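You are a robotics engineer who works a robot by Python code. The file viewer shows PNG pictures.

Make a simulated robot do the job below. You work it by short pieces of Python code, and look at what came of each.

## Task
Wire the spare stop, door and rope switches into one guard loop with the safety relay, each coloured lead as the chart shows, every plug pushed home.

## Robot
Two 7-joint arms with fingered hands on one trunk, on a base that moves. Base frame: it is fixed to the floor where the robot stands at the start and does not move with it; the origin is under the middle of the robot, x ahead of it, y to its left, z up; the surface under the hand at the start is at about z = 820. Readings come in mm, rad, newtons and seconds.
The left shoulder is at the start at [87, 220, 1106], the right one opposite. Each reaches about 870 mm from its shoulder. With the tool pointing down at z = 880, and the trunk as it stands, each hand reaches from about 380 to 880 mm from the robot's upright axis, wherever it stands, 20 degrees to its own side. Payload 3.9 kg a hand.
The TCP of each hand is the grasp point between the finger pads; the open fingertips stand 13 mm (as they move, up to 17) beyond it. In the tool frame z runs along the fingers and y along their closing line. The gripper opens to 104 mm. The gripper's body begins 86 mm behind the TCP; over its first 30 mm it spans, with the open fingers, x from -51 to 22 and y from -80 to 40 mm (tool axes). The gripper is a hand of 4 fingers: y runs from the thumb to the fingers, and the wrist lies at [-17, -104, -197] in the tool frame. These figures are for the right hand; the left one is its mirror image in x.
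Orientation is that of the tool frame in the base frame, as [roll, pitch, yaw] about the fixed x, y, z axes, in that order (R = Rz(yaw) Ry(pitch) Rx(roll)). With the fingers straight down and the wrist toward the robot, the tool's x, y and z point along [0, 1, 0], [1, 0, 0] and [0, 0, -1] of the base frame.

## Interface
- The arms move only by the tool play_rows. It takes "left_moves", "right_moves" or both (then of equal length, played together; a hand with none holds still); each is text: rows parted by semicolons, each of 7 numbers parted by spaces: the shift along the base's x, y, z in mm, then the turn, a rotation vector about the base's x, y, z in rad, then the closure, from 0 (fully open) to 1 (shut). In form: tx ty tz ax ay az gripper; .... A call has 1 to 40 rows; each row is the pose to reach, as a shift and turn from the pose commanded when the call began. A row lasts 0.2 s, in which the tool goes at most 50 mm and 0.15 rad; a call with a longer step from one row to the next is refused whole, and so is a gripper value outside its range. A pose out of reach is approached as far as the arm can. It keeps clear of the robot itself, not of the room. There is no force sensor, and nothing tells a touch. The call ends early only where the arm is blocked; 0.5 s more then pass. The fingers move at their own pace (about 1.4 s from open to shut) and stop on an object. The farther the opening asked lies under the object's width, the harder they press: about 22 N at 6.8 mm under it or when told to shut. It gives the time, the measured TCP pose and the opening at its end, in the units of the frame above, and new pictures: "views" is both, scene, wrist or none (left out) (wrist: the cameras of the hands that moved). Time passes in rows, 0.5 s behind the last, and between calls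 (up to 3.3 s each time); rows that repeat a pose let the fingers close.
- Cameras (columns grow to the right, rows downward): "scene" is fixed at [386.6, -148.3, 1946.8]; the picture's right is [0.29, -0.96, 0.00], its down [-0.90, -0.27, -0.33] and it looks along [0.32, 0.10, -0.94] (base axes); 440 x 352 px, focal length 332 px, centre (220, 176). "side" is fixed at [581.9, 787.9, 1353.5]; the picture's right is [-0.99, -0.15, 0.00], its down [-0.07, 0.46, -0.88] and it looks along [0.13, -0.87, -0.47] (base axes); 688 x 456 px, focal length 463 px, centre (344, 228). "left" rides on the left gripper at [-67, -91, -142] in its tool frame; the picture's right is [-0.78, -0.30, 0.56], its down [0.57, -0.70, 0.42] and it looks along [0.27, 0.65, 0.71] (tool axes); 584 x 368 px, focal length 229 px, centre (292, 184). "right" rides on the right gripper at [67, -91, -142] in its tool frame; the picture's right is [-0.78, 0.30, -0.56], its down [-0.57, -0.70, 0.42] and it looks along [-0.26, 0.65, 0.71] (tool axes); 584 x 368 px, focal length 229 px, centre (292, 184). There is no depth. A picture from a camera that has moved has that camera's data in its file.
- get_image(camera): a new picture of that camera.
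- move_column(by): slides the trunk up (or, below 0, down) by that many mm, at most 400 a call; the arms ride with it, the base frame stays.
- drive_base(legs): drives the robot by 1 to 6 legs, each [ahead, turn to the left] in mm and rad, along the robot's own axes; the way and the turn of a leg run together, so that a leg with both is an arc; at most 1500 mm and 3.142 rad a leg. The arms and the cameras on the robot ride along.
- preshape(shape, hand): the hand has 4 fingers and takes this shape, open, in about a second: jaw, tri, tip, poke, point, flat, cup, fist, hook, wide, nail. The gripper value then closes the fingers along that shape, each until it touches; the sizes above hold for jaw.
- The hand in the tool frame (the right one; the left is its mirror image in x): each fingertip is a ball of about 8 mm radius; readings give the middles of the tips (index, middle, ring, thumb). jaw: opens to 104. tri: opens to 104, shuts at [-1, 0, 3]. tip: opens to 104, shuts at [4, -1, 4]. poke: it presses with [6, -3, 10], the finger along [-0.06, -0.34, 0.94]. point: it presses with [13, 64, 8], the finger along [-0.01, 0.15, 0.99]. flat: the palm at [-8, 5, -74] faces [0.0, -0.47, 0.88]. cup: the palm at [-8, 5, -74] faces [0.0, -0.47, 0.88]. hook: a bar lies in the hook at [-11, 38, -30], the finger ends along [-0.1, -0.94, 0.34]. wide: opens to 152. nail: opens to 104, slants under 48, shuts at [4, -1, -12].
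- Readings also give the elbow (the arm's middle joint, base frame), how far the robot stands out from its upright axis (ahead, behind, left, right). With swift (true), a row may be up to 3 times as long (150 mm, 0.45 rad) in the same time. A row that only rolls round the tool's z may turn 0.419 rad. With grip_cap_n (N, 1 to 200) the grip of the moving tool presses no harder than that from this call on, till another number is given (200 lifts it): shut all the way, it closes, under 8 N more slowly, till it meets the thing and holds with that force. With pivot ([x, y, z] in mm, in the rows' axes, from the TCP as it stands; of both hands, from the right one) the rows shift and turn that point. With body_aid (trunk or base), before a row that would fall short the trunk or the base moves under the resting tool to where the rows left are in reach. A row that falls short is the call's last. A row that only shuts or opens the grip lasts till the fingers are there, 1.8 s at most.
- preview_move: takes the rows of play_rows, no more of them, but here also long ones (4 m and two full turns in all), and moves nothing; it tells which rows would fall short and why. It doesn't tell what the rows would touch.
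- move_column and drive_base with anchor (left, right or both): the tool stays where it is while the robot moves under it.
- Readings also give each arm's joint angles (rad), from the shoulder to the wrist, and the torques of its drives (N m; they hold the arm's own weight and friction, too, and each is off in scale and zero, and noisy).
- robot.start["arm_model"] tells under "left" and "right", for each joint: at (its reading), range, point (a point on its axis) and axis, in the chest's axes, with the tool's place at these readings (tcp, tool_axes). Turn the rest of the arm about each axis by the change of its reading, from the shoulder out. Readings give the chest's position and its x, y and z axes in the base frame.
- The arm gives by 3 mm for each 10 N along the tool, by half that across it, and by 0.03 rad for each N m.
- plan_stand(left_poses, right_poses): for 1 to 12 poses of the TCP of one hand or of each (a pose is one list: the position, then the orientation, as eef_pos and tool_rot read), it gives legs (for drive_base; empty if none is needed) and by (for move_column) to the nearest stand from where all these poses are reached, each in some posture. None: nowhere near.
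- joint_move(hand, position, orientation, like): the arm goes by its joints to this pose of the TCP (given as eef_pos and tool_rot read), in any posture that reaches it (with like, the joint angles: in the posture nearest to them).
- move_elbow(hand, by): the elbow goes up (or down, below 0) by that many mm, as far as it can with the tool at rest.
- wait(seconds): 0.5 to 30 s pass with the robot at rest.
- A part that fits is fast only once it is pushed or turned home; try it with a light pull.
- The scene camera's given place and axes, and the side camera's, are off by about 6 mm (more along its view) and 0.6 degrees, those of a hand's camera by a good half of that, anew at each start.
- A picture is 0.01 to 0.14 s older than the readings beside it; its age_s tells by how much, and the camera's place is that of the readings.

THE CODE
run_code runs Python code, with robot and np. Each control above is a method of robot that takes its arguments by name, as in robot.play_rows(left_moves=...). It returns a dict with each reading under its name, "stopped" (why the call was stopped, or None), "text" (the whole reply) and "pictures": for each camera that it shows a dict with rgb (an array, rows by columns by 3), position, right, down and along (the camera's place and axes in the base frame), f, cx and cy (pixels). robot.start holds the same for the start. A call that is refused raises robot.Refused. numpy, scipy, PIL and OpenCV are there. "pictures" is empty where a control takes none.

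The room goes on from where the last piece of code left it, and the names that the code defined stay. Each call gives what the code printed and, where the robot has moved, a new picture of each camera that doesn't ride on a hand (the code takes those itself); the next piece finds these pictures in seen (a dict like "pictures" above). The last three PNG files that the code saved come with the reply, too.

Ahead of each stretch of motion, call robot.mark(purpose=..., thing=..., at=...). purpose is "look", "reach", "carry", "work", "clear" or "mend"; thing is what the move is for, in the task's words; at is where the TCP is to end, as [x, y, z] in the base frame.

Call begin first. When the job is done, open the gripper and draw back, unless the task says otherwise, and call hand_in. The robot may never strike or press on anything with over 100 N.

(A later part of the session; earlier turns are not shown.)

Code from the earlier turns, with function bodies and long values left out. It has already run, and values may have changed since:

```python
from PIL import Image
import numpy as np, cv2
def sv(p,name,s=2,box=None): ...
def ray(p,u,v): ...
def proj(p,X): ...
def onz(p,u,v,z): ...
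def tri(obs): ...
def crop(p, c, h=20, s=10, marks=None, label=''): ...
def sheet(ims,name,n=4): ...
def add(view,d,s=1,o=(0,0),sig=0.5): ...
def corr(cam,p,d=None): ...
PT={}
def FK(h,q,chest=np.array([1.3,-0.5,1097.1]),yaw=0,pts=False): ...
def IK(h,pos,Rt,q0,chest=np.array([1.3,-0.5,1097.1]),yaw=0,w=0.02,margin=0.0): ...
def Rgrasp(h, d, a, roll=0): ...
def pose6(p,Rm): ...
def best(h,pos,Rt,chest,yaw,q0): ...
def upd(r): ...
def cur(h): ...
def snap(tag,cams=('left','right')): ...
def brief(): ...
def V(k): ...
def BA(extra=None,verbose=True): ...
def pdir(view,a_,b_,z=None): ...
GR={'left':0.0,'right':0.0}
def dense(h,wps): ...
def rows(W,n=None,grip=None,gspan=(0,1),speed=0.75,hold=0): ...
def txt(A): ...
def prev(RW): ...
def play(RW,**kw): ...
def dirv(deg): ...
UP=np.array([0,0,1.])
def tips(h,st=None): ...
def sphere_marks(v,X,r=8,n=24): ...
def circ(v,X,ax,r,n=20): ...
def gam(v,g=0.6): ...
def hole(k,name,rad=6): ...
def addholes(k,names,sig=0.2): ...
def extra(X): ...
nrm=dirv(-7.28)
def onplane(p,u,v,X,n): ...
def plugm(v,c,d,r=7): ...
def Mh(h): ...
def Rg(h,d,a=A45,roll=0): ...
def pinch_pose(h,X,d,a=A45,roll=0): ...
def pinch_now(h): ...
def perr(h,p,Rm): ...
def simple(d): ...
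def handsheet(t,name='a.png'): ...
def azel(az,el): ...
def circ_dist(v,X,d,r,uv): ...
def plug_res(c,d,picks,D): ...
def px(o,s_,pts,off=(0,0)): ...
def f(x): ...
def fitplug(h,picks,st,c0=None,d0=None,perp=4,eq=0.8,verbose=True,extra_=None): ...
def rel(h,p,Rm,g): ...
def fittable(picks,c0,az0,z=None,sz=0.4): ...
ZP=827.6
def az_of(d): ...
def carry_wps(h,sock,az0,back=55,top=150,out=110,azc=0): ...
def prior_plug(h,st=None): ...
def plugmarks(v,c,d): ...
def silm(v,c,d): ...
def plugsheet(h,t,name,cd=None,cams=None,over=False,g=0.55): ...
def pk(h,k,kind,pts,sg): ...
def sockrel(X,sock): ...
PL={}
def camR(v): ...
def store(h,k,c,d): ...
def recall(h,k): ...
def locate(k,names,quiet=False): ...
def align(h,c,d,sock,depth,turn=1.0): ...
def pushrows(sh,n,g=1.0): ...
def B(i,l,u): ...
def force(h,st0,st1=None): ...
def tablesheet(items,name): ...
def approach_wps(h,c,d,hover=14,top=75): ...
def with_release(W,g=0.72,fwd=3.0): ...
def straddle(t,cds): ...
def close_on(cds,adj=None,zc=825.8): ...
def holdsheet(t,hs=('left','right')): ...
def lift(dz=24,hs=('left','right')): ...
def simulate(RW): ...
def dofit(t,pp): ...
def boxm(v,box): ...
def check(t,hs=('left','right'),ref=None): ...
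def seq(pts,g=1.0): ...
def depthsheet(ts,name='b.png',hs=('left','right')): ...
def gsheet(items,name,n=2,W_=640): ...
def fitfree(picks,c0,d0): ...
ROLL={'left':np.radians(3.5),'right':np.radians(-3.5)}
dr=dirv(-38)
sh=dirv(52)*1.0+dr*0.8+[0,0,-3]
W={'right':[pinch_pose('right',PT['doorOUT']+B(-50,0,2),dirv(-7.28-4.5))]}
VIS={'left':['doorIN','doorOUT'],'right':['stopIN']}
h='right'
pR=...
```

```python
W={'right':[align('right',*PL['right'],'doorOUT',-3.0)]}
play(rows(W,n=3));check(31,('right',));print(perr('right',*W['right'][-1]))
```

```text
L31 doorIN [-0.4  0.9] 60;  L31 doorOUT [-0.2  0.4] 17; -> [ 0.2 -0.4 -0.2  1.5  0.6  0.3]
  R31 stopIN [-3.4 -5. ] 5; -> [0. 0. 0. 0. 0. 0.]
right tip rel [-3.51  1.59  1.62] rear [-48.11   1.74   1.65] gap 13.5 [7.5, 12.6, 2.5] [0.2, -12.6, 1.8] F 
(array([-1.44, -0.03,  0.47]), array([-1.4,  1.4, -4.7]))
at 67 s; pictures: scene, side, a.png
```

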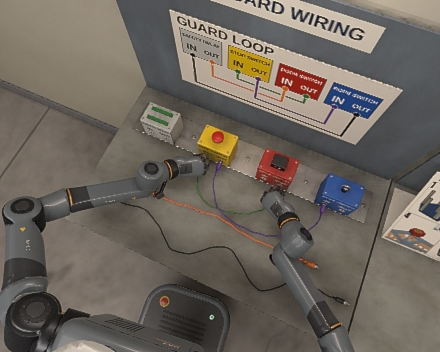

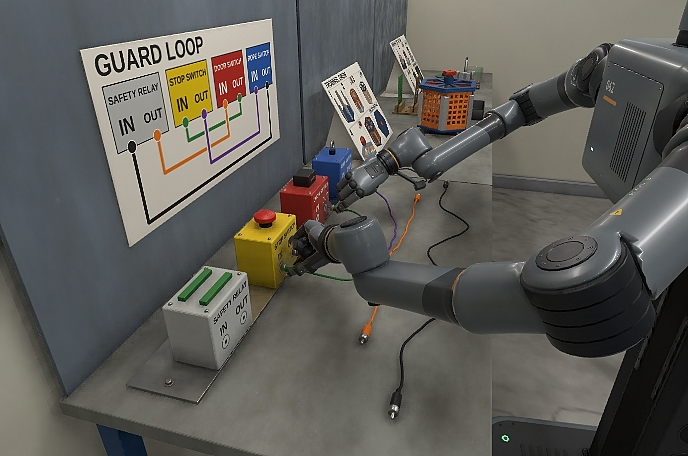

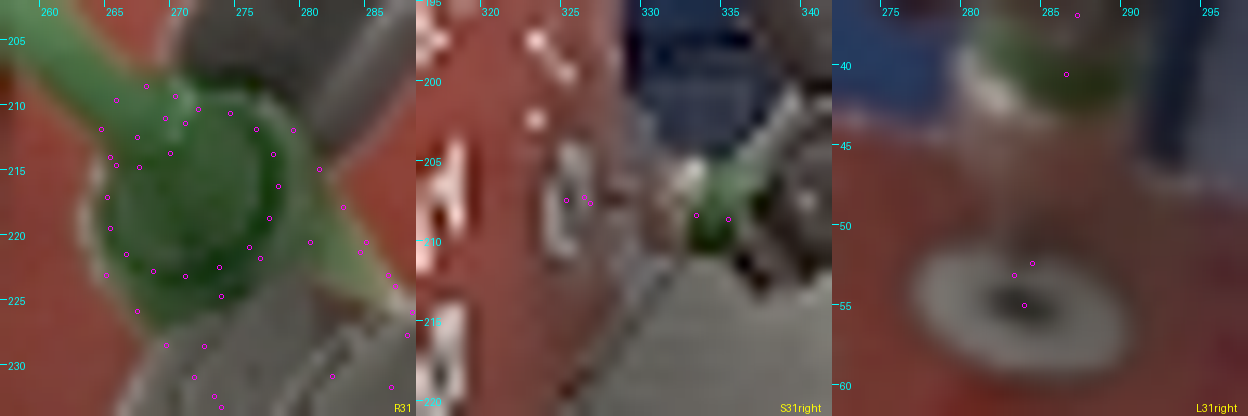

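```python
robot.mark(purpose='work',thing='green lead: push the plug home in door switch OUT',at=[float(v) for v in cur('right')[0]+B(13,0,-2)])
play({'right':seq([(1,-0.8,-1.8),(4,-0.8,-1.9),(7,-0.8,-2.1),(10.5,-0.8,-2.3)])})
check(32,('right',),ref='L31')
```

```text
L32 doorIN [-0.4  0.9] 63;  L32 doorOUT [ 0.5 -0.4] 7; -> [ 0.2 -0.4 -0.2  1.4  0.6  0.3]
  R32 stopIN [2.4 3.4] 3; -> [0. 0. 0. 0. 0. 0.]
right tip rel [ 4.61  1.63 -0.9 ] rear [-39.99   1.75  -0.85] gap 13.6 [7.5, 12.6, 2.5] [1.2, -11.3, 1.8] F [ 9.   1.4 -1.6]
at 68 s; pictures: scene, side, a.png
```

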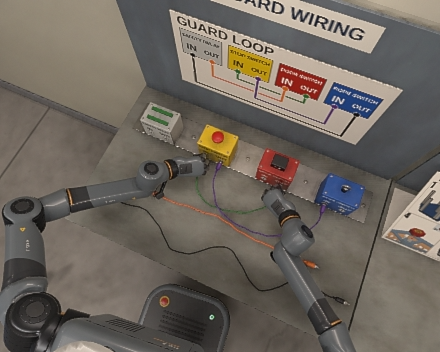

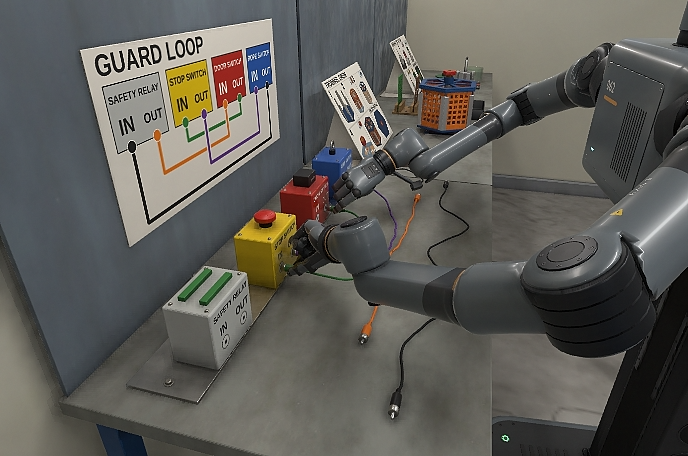

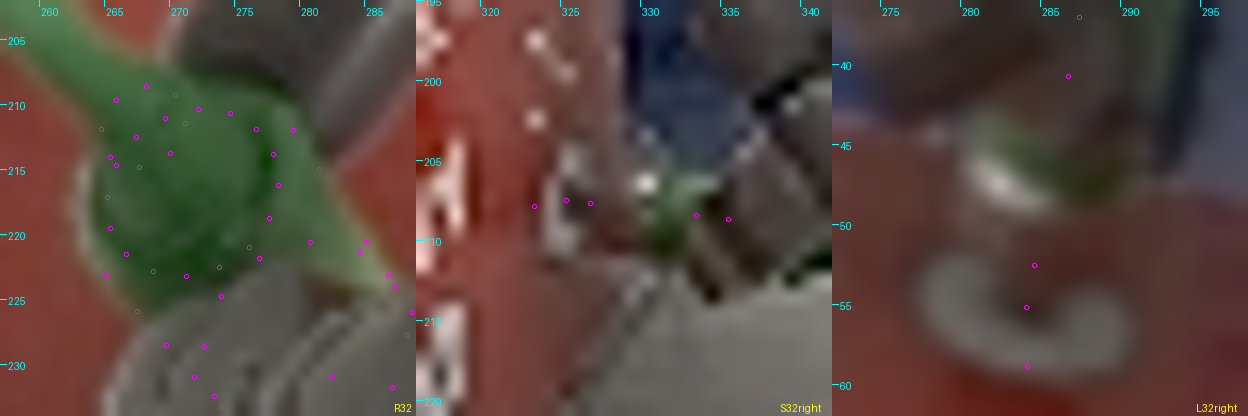

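```python
play({'right':seq([(2,-0.8,-0.2),(4.5,-1.2,-0.4),(7,-1.2,-0.6)])})
check(33,('right',),ref='L31');depthsheet([32,33],hs=('right',))
```

```text
L33 doorIN [0.2 1.7] 66;  L33 doorOUT [ 3.7 -3.3] 8; -> [-0.1 -0.8 -0.4  2.7 -0.2 -0. ]
  R33 stopIN [3.3 3. ] 2; -> [0. 0. 0. 0. 0. 0.]
right tip rel [ 9.87 -0.27 -0.91] rear [-34.73  -0.24  -0.76] gap 12.6 [7.5, 12.6, 2.5] [-0.3, -11.4, 1.9] F [14.7  2.9 -3. ]
at 69 s; pictures: scene, side, a.png, b.png
```

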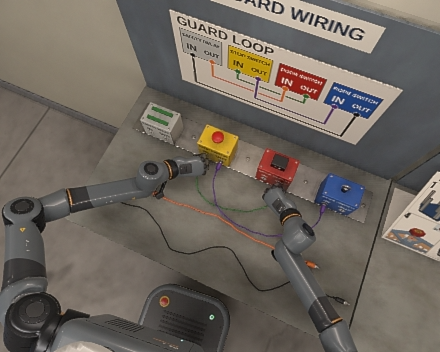

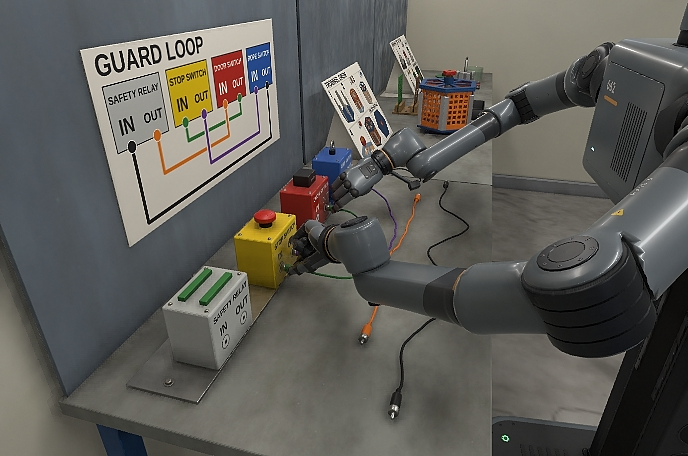

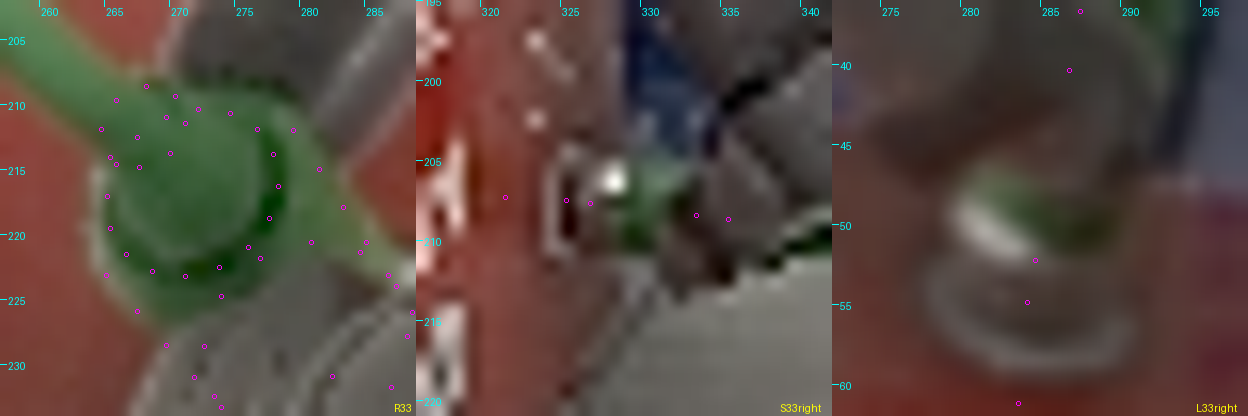

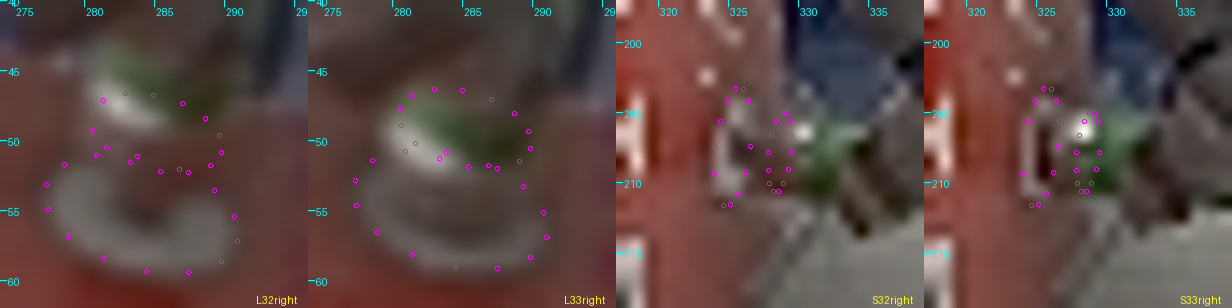

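```python
play({'right':seq([(2.5,0,-0.2)])})
check(34,('right',),ref='L31')
robot.mark(purpose='work',thing='green lead: light pull at door switch OUT',at=[float(v) for v in cur('right')[0]+B(-2,0,0)])
play({'right':seq([(-4,0,0.3),(-8,0,0.6),(-10.5,0,0.8)])})
check(35,('right',),ref='L31');depthsheet([33,34,35],hs=('right',))
```

```text
L34 doorIN [0.2 1.7] 66;  L34 doorOUT [ 3.8 -3.1] 8; -> [-0.1 -0.8 -0.4  2.6 -0.3 -0.1]
  R34 stopIN [-2.6 -5.5] 3; -> [0. 0. 0. 0. 0. 0.]
right tip rel [10.95 -0.9  -0.79] rear [-33.65  -0.86  -0.71] gap 13.0 [7.5, 12.6, 2.5] [0.0, -11.2, 0.9] F [14.4  1.8 -2.6]
  L35 doorIN [-0.8  0.1] 60;  L35 doorOUT [0.6 0.4] 4; -> [ 0.4 -0.1 -0.   0.2  1.2  0.5]
  R35 stopIN [-3.6 -5.7] 2; -> [0. 0. 0. 0. 0. 0.]
right tip rel [ 8.69 -0.96 -1.06] rear [-35.91  -0.86  -1.28] gap 12.7 [7.5, 12.6, 2.5] [-0.8, -10.6, 2.2] F [-3.4  0.5 -1.7]
at 71 s; pictures: scene, side, a.png, b.png
```

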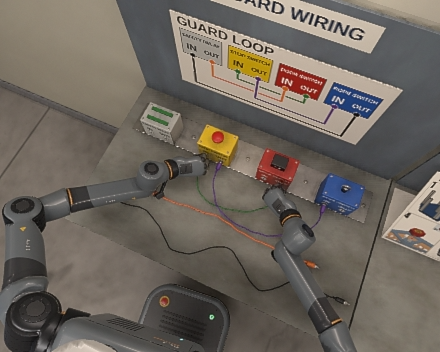

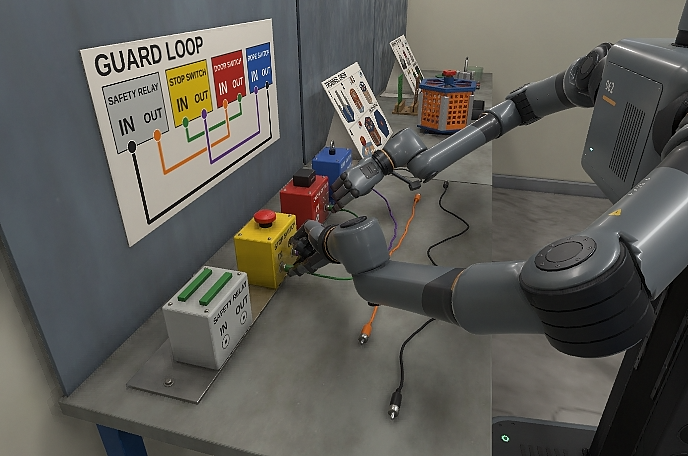

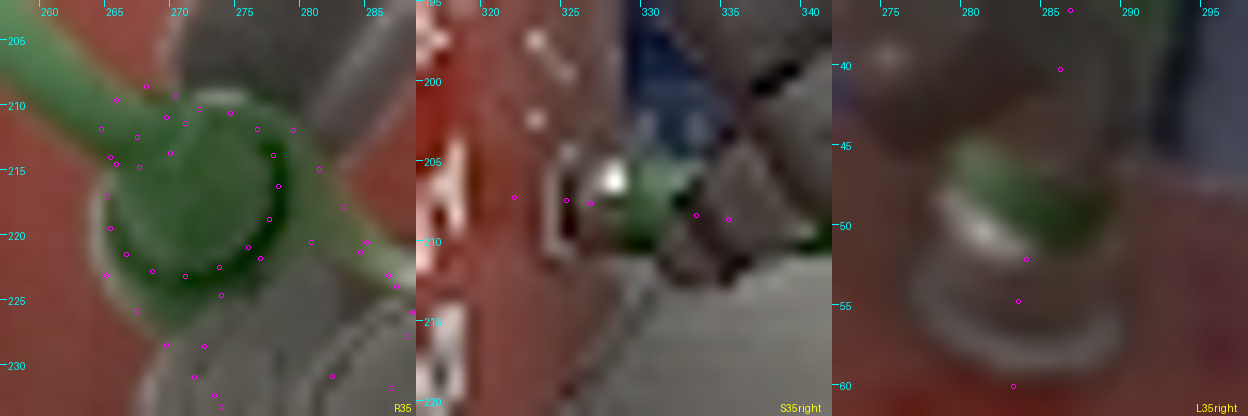

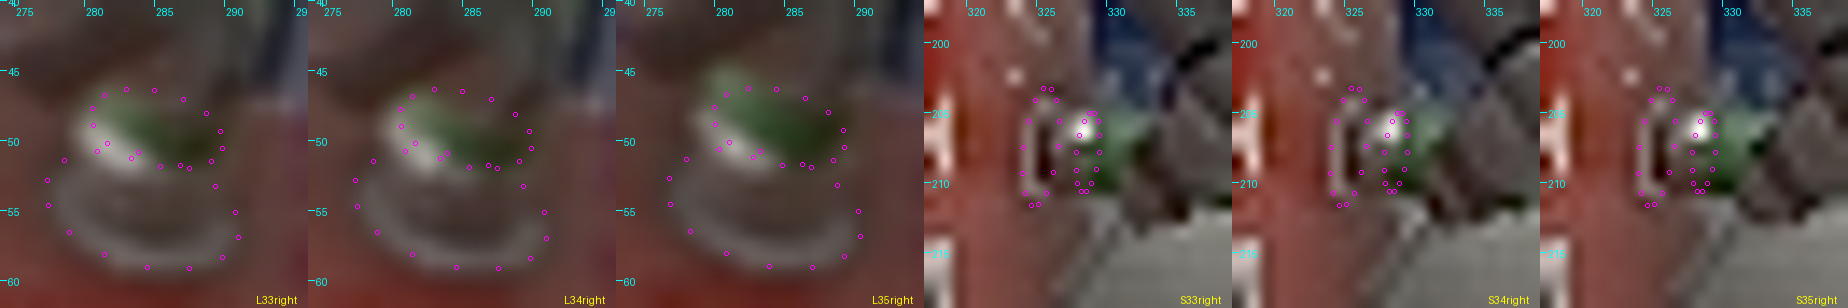

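```python
oL=np.array([636,177,ZP]);oR=np.array([557,-383,ZP])
tablesheet([('oR','C35',oR,14,15,None),('oR','C20',oR,14,15,None),('oR','S20',oR,14,15,None),('oL','C0',oL,14,15,None),('oL','S35',oL,21,10,None),('oL','S0',oL,21,10,None),('oL','L1',oL,21,10,None),('oR','R20',oR,14,15,None),('oR','S35',oR,14,15,None)],'a.png')
sv(gam(V('C35'),.8),'b.png',5,(95,130,375,320))
```

```text
at 71 s; pictures: a.png, b.png
```

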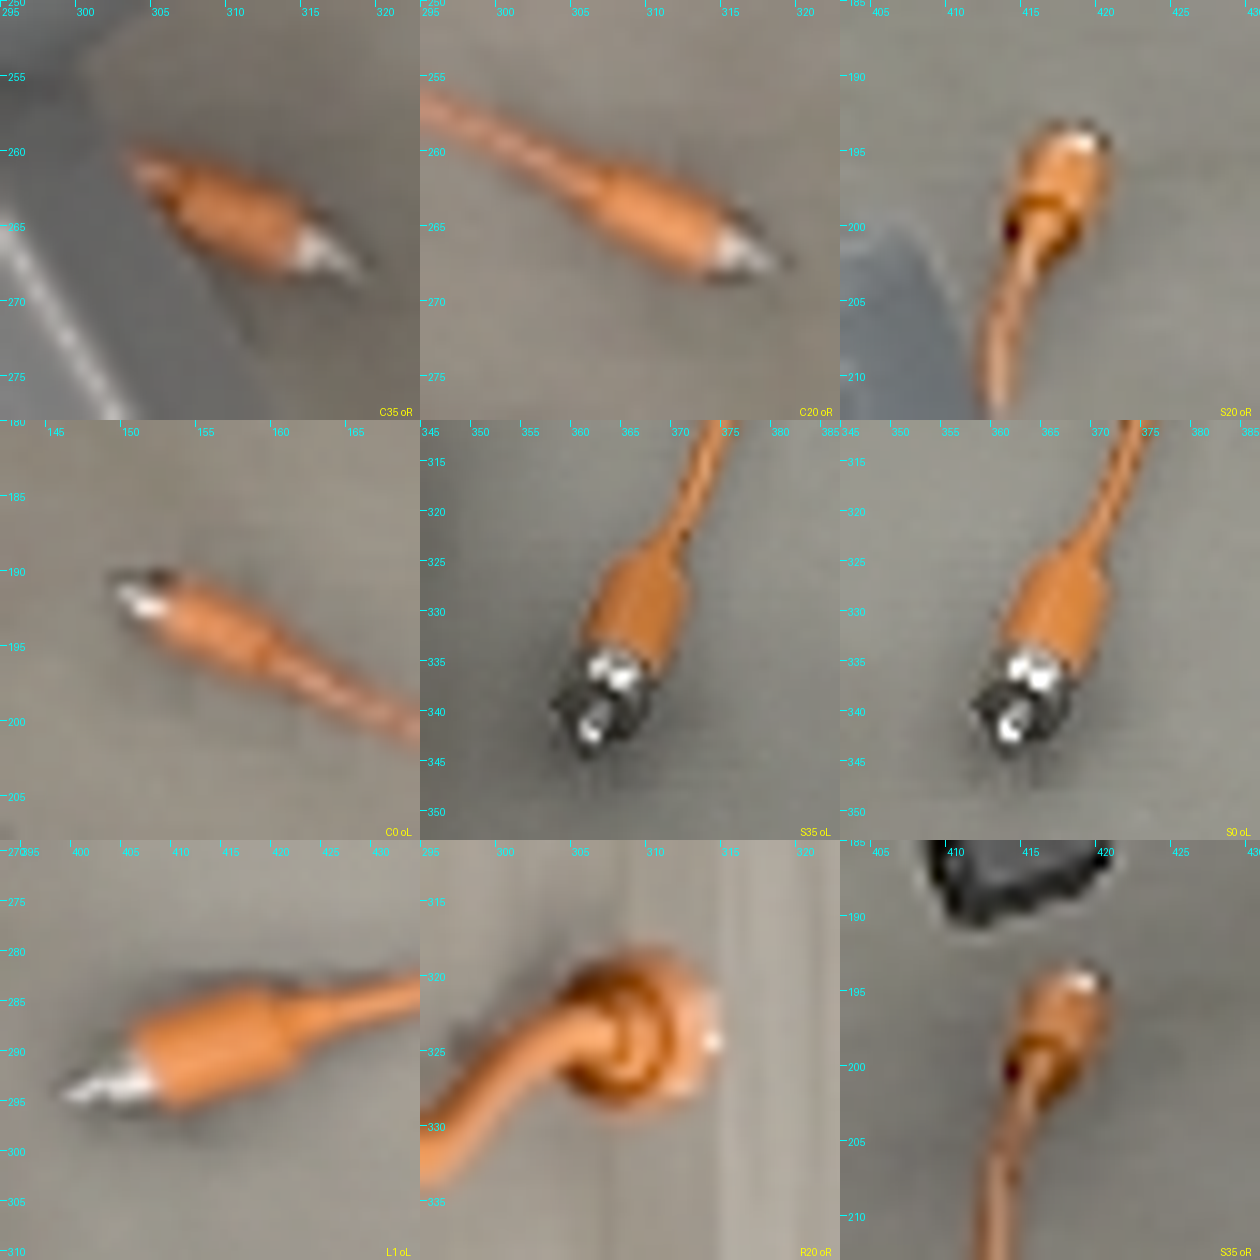

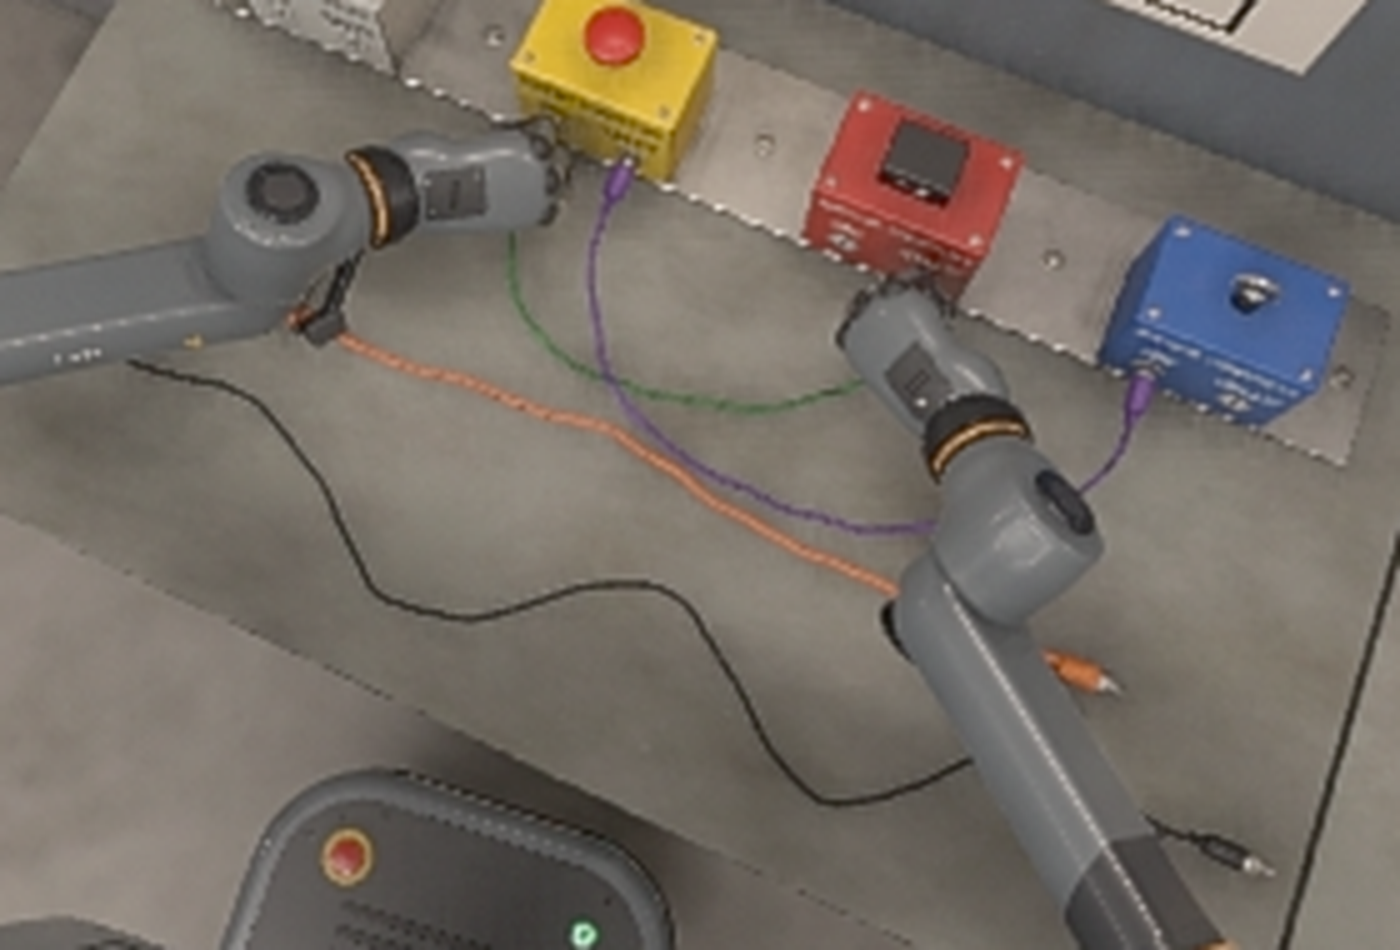

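```python
h='oR';cr,dr=fittable([pk(h,'C20',0,[(660,219)],.4),pk(h,'C20','shl',[(762,260)],.5),pk(h,'S20','sr',[(1043,222)],.5),pk(h,'S20','sil',[(1015,175),(1108,185)],.5),pk(h,'R20','sr',[(620,1032)],.6),pk(h,'R20',0,[(640,1033)],.8)],oR,-98)
h='oL';cl,dl=fittable([pk(h,'C0',0,[(215,630)],.4),pk(h,'C0','shl',[(128,593)],.5),pk(h,'S35','shl',[(592,733)],.6),pk(h,'S35','sil',[(585,635),(610,570),(668,665),(690,600)],.5),pk(h,'L1','stip',[(62,1097)],.6),pk(h,'L1','sil',[(200,998),(215,1100),(270,985),(300,1065)],.5),pk(h,'L1','col',[(160,1075)],.6)],oL,82)
def approach_wps(h,c,d,hover=4,top=75):
    X0=pinch_now(h);g=c-4.5*d;g[2]=828.6;az1=az_of(d);az0=-7.28
    X1=X0-nrm*14+UP*32
    X2=X0+(g-X0)*0.45-nrm*12;X2[2]=X0[2]+top
    X3=g+(X0-g)*[.06,.06,0]+UP*55
    return [pinch_pose(h,X1,dirv(az0)),pinch_pose(h,X2,dirv(az0+(az1-az0)*0.5)),pinch_pose(h,X3,dirv(az0+(az1-az0)*0.97),roll=ROLL[h]),pinch_pose(h,g+UP*hover,d,roll=ROLL[h])]
W={'left':approach_wps('left',cl,dl),'right':approach_wps('right',cr,dr)}
LAG={'left':0.,'right':2.5}
def release_rows(W,LAG,g=0.72):
    R1={h:np.array([[*B(LAG[h],0,0),0,0,0,1],[*B(LAG[h],0,0),0,0,0,g]]) for h in W}
    g0=dict(GR);GR.update({h:g for h in W});R2=rows(W,speed=0.8);GR.update(g0)
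    return R1,R2
R1,R2=release_rows(W,LAG);prev(R2);E=simulate(R2)
```

```text
c [ 557.13 -387.7   827.58] az -101.4 cost 4.9 [-0.6 -1.2  2.3  2.1 -1.1  0.1  0.2  1.1  0.2  0.6 -0.3  0.5 -0.1]
c [635.62 174.87 827.52] az 82.2 cost 4.6 [ 1.7  1.3 -1.3 -0.4  0.3 -0.4 -0.   0.   0.8  0.5  0.2  0.1  1.8  0.9  0.1 -0.4 -0.6 -0.2]
22 rows: every row is in reach
left fingertips at the last pose, as now bent (base frame): [[643.0, 168.0, 833.0], [624.0, 137.0, 888.0], [619.0, 145.0, 906.0], [619.0, 173.0, 837.0]]
right fingertips at the last pose, as now bent (base frame): [[568.0, -385.0, 833.0], [556.0, -351.0, 886.0], [549.0, -357.0, 905.0], [544.0, -382.0, 837.0]]
left elbow min z 1040.0 at [ 413.  369. 1040.] end [ 413.  369. 1040.] q end [ 0.79  0.75 -1.48  1.95 -0.03 -1.92  1.23] err 0.0
right elbow min z 957.0 at [ 185. -400.  957.] end [ 185. -400.  957.] q end [-0.14  0.7  -0.54  2.06 -0.57 -1.66  0.76] err 0.0
wrists min dist 260.0
at 71 s; pictures: scene, side
```

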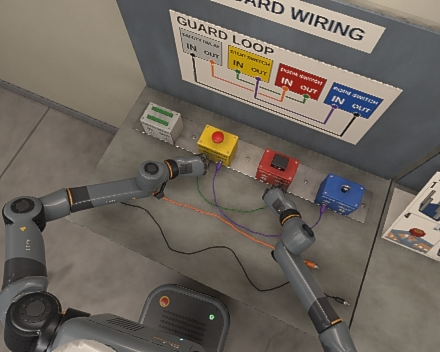

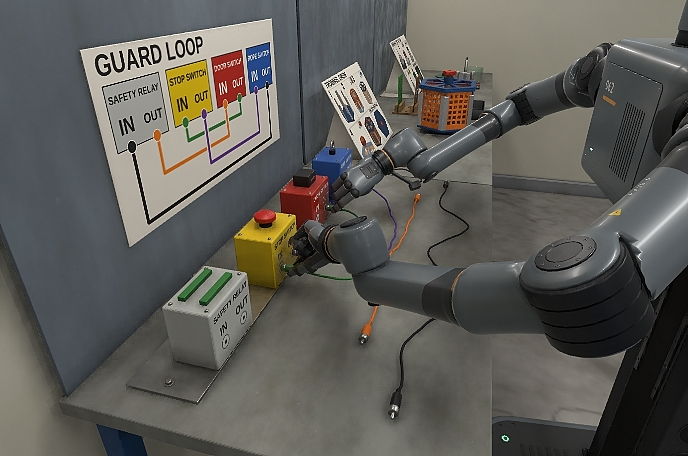

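```python
robot.mark(purpose='clear',thing='green lead plugs',at=[float(v) for v in W['left'][0][0]])
play(R1)
robot.mark(purpose='reach',thing='orange lead plugs',at=[float(v) for v in W['left'][-1][0]])
play(R2);snap(36,('left','right','side','scene'));brief()
for h in W: print(h,perr(h,*W[h][-1]),tips(h))
straddle(36,{'left':(cl,dl),'right':(cr,dr)})
sheet([Image.fromarray(gam(V(k),.8)['rgb']) for k in['L36','R36']],'b.png',2)
```

```text
left [633.8, 169.7, 839.5] [2.924, -0.759, 1.742] gap 28.6 tips [-9.2, 22.0, 4.0] [0.1, -23.9, 3.1] 
   q [0.841, 0.757, -1.527, 1.96, 0.017, -1.923, 1.281] elbow [421.1, 370.1, 1052.8] tq [13.0, 3.84, 6.16, 4.46, -1.52, -0.53, 0.1]
right [556.5, -384.2, 839.0] [2.933, 0.755, 1.08] gap 30.1 tips [9.3, 20.9, 4.4] [0.4, -23.0, 3.1] 
   q [-0.124, 0.74, -0.559, 2.072, -0.531, -1.677, 0.791] elbow [185.2, -404.9, 962.5] tq [7.04, 5.0, 4.49, 5.98, -1.41, -0.04, 0.12]
t 77.8 base [127.9, -2.9, -0.005] chest [129.9, 0.4, 1188.8]
left (array([-0.44, -0.84,  1.37]), array([-1.2, -1.8, -1.5])) (array([657.05, 166.36, 833.78]), array([610.49, 171.46, 833.63]))
right (array([-1.32, -0.49,  0.87]), array([ 6.4, -0.8, -0.9])) (array([ 578.54, -388.28,  832.64]), array([ 534.84, -378.35,  833.05]))
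at 78 s; pictures: scene, side, a.png, b.png
```

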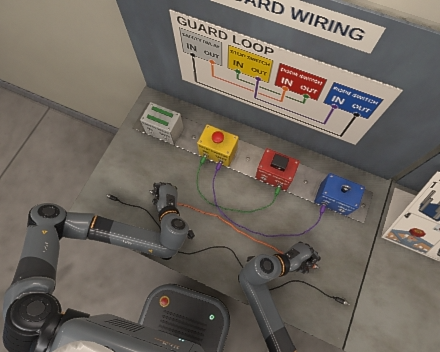

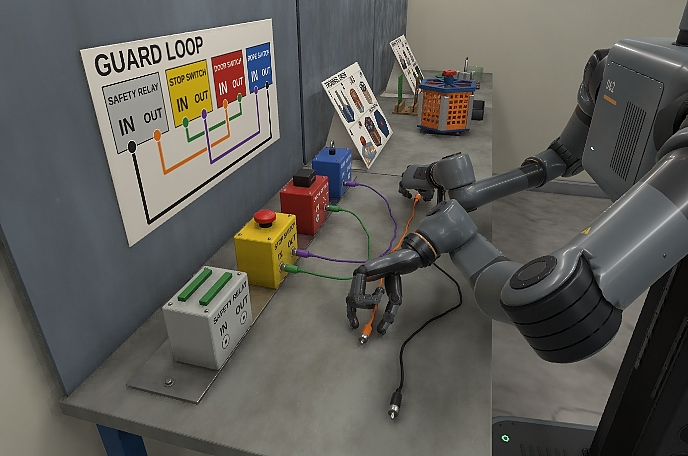

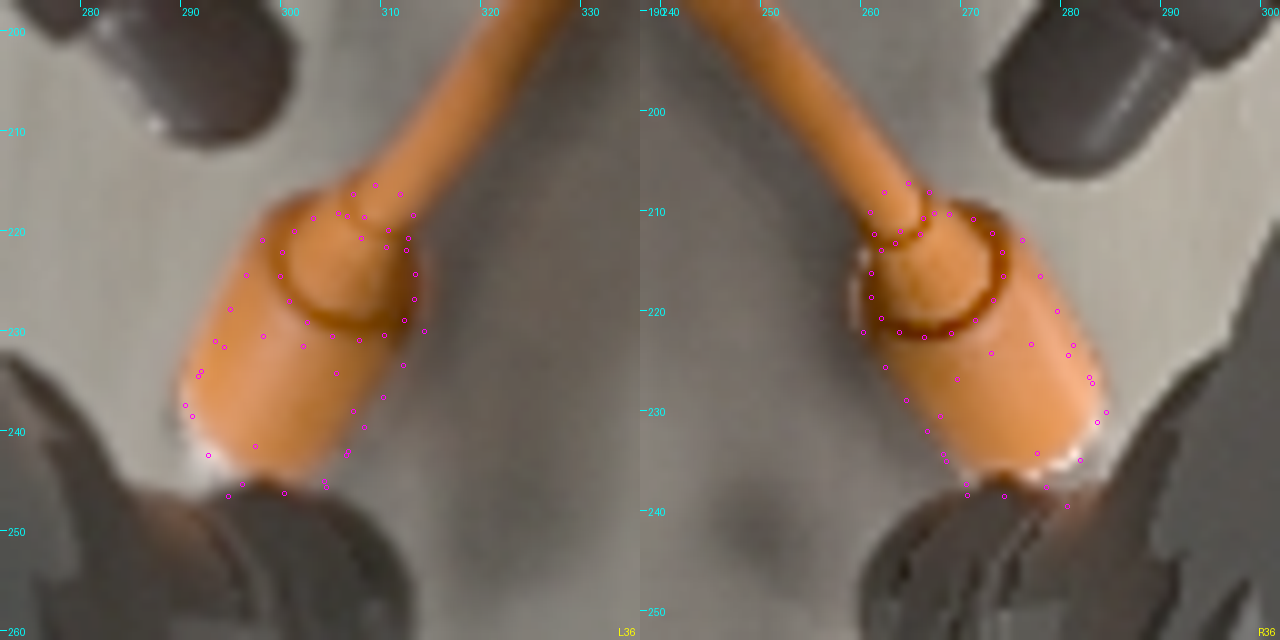

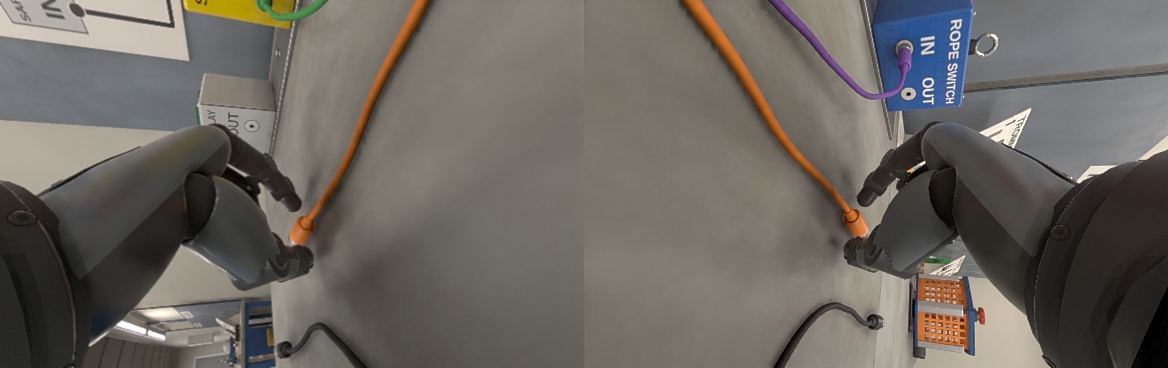

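```python
def close_on(cds,adj=None,zc=824.8):
    RW={}
    for h,(c,d) in cds.items():
        g=c-4.5*d;g[2]=zc
        if adj: g=g+adj[h]
        e=np.array(rel(h,*pinch_pose(h,g,d,roll=ROLL[h]),0.8));print(h,e)
        RW[h]=np.array([np.r_[e[:6]*.6,0.76],e,np.r_[e[:6],1]])
    play(RW,grip_cap_n=6)
close_on({'left':(cl,dl),'right':(cr,dirv(-100.5))},{'left':B(0.4,0,0.4),'right':B(0,0,0)})
snap(37,('left','right'));brief();holdsheet(37)
```

```text
left [ 0.83  0.79 -8.77  0.    0.    0.    0.8 ]
right [ 1.26  0.5  -8.67 -0.01  0.    0.02  0.8 ]
left [635.2, 169.4, 835.2] [2.912, -0.758, 1.749] gap 17.0 tips [-8.2, 13.8, 4.7] [-0.4, -11.7, 1.4] 
   q [0.836, 0.75, -1.532, 1.943, 0.005, -1.915, 1.288] elbow [423.0, 367.1, 1050.5] tq [8.36, 2.84, 3.28, 4.29, 0.56, 0.16, 0.04]
right [558.1, -384.9, 835.6] [2.9, 0.762, 1.074] gap 18.5 tips [7.7, 15.1, 4.2] [-0.2, -12.3, 1.0] 
   q [-0.124, 0.742, -0.574, 2.051, -0.557, -1.651, 0.808] elbow [185.2, -404.9, 962.5] tq [2.12, 3.47, 1.73, 4.12, 1.26, -0.3, 0.06]
t 79.5 base [127.9, -2.9, -0.005] chest [128.2, 0.0, 1188.4]
left tips [650.36 167.08 828.52] [623.86 169.87 832.  ] dist 26.9 gap 17.0
right tips [ 574.37 -387.75  829.95] [ 546.45 -381.82  832.91] dist 28.7 gap 18.5
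at 79 s; pictures: scene, side, a.png
```

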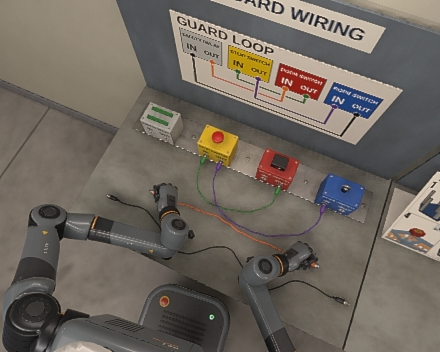

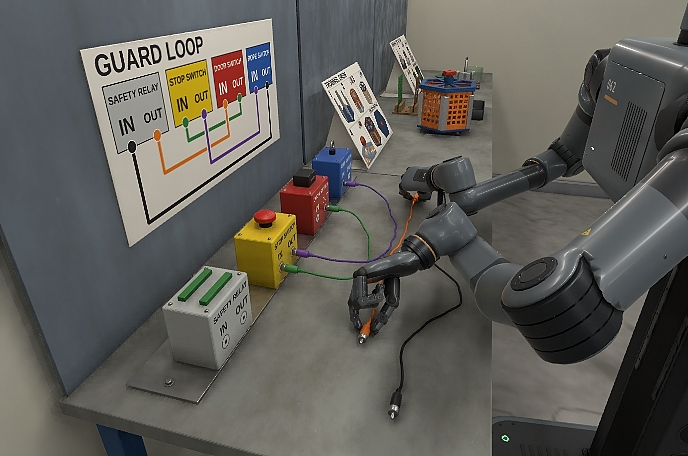

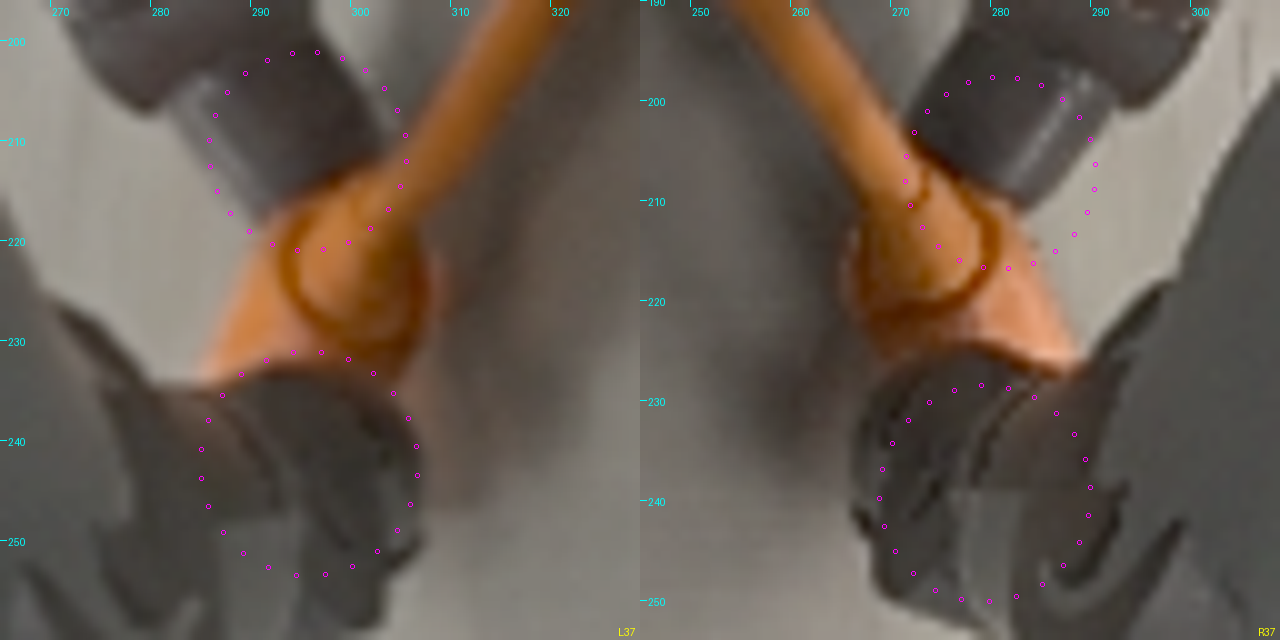

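```python
TS={'left':'relOUT','right':'doorIN'}
def lift(hs=('left','right')):
    A=np.array([[0,0,z,0,0,0,1] for z in(3,6,13,25)],float);play({h:A for h in hs})
robot.mark(purpose='carry',thing='orange lead to safety relay OUT and door switch IN',at=[float(v) for v in PT['relOUT']-nrm*53])
lift()
W={'left':carry_wps('left','relOUT',82,back=52,top=80,out=110,azc=3),'right':carry_wps('right','doorIN',-100.5,back=52,top=80,out=110,azc=-4.5)}
for h in W: print([w[0].round() for w in W[h]])
RW=rows(W,speed=0.7);prev(RW);E=simulate(RW)
snap(38,('left','right'));holdsheet(38)
```

```text
[array([636., 186., 907.]), array([726., 211., 935.]), array([753., 221., 907.]), array([785., 217., 867.])]
[array([ 566., -324.,  907.]), array([ 673., -203.,  935.]), array([ 705., -158.,  907.]), array([ 737., -162.,  867.])]
22 rows: every row is in reach
left fingertips at the last pose, as now bent (base frame): [[783.0, 203.0, 862.0], [755.0, 229.0, 912.0], [763.0, 236.0, 930.0], [786.0, 231.0, 863.0]]
right fingertips at the last pose, as now bent (base frame): [[740.0, -147.0, 861.0], [706.0, -164.0, 911.0], [711.0, -173.0, 929.0], [734.0, -174.0, 863.0]]
left elbow min z 1057.0 at [ 422.  374. 1057.] end [ 339.  460. 1084.] q end [ 0.55  1.13 -0.95  1.46 -0.51  0.38  0.74] err 0.0
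right elbow min z 968.0 at [ 190. -414.  968.] end [ 302. -457. 1043.] q end [ 0.35  1.04 -0.87  1.94  0.1  -0.36  0.08] err 0.0
wrists min dist 269.0
left tips [648.39 166.17 849.02] [619.86 170.64 851.84] dist 29.0 gap 13.8
right tips [ 573.   -386.38  849.99] [ 545.75 -381.07  851.68] dist 27.8 gap 14.0
at 81 s; pictures: scene, side, a.png
```

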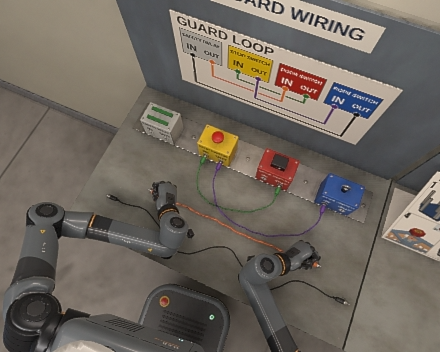

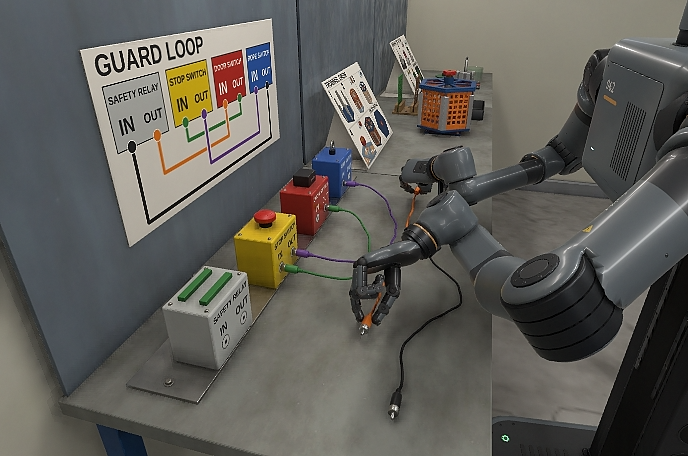

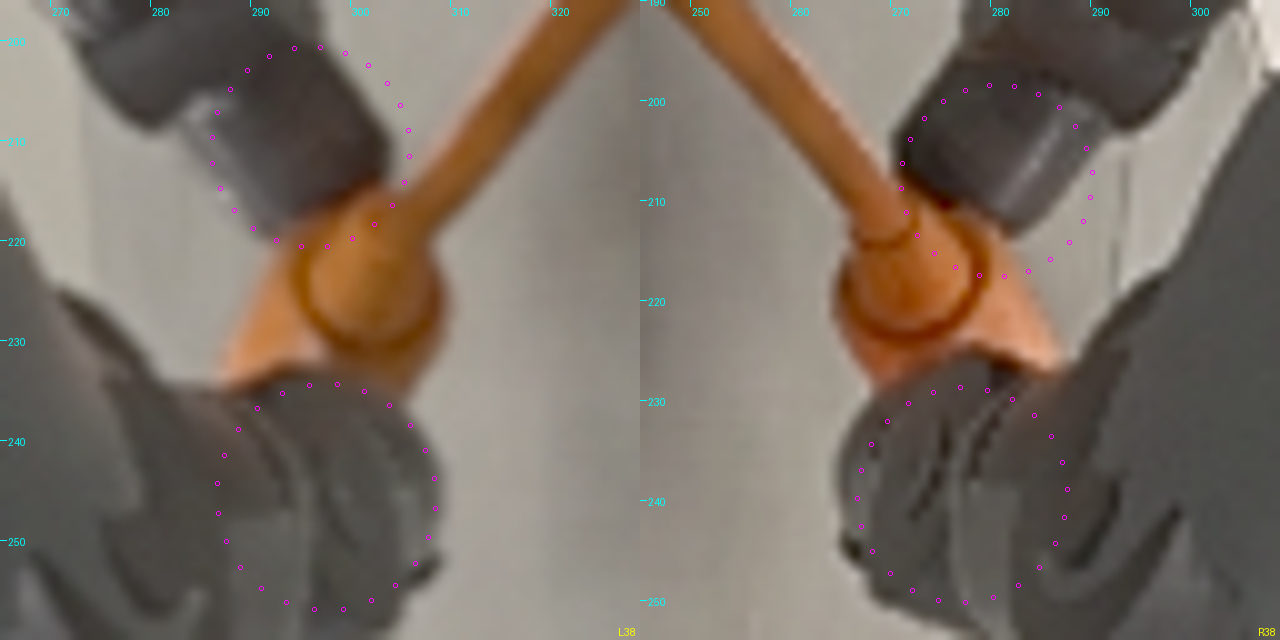

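```python
play(RW,grip_cap_n=200);snap(39,('left','right','side','scene'));brief()
for h in W: print(h,perr(h,*W[h][-1]),tips(h))
sheet([Image.fromarray(gam(V(k),.8)['rgb']) for k in['L39','R39']],'c.png',2)
plugsheet('left',39,'a.png');plugsheet('right',39,'b.png')
```

```text
left [785.4, 218.8, 864.6] [2.845, -0.743, 0.294] gap 0.0 tips [-6.2, -7.5, -1.0] [3.9, 5.7, -2.1] 
   q [0.471, 1.063, -0.806, 1.419, -0.724, 0.436, 0.869] elbow [331.7, 455.5, 1065.0] tq [14.59, 9.48, 7.41, 3.62, 0.61, -0.36, 0.05]
right [737.2, -162.4, 867.1] [2.852, 0.741, 2.597] gap 0.1 tips [7.0, -4.7, -0.1] [-3.7, 4.8, -0.3] 
   q [0.34, 1.037, -0.855, 1.937, 0.122, -0.351, 0.049] elbow [297.5, -456.7, 1040.4] tq [13.48, 5.96, 6.83, 4.85, -0.66, 0.97, 0.12]
t 85.6 base [127.8, -2.9, -0.005] chest [129.1, -0.3, 1190.4]
left (array([ 0.35,  2.13, -2.85]), array([-0.9, -3. ,  5.7])) (array([779.67, 224.86, 859.5 ]), array([787.17, 214.28, 869.94]))
right (array([ 0.19, -0.37, -0.19]), array([-0.6,  1.3,  7.3])) (array([ 731.15, -164.04,  861.46]), array([ 740.92, -159.37,  870.82]))
at 86 s; pictures: scene, side, c.png, a.png, b.png
```

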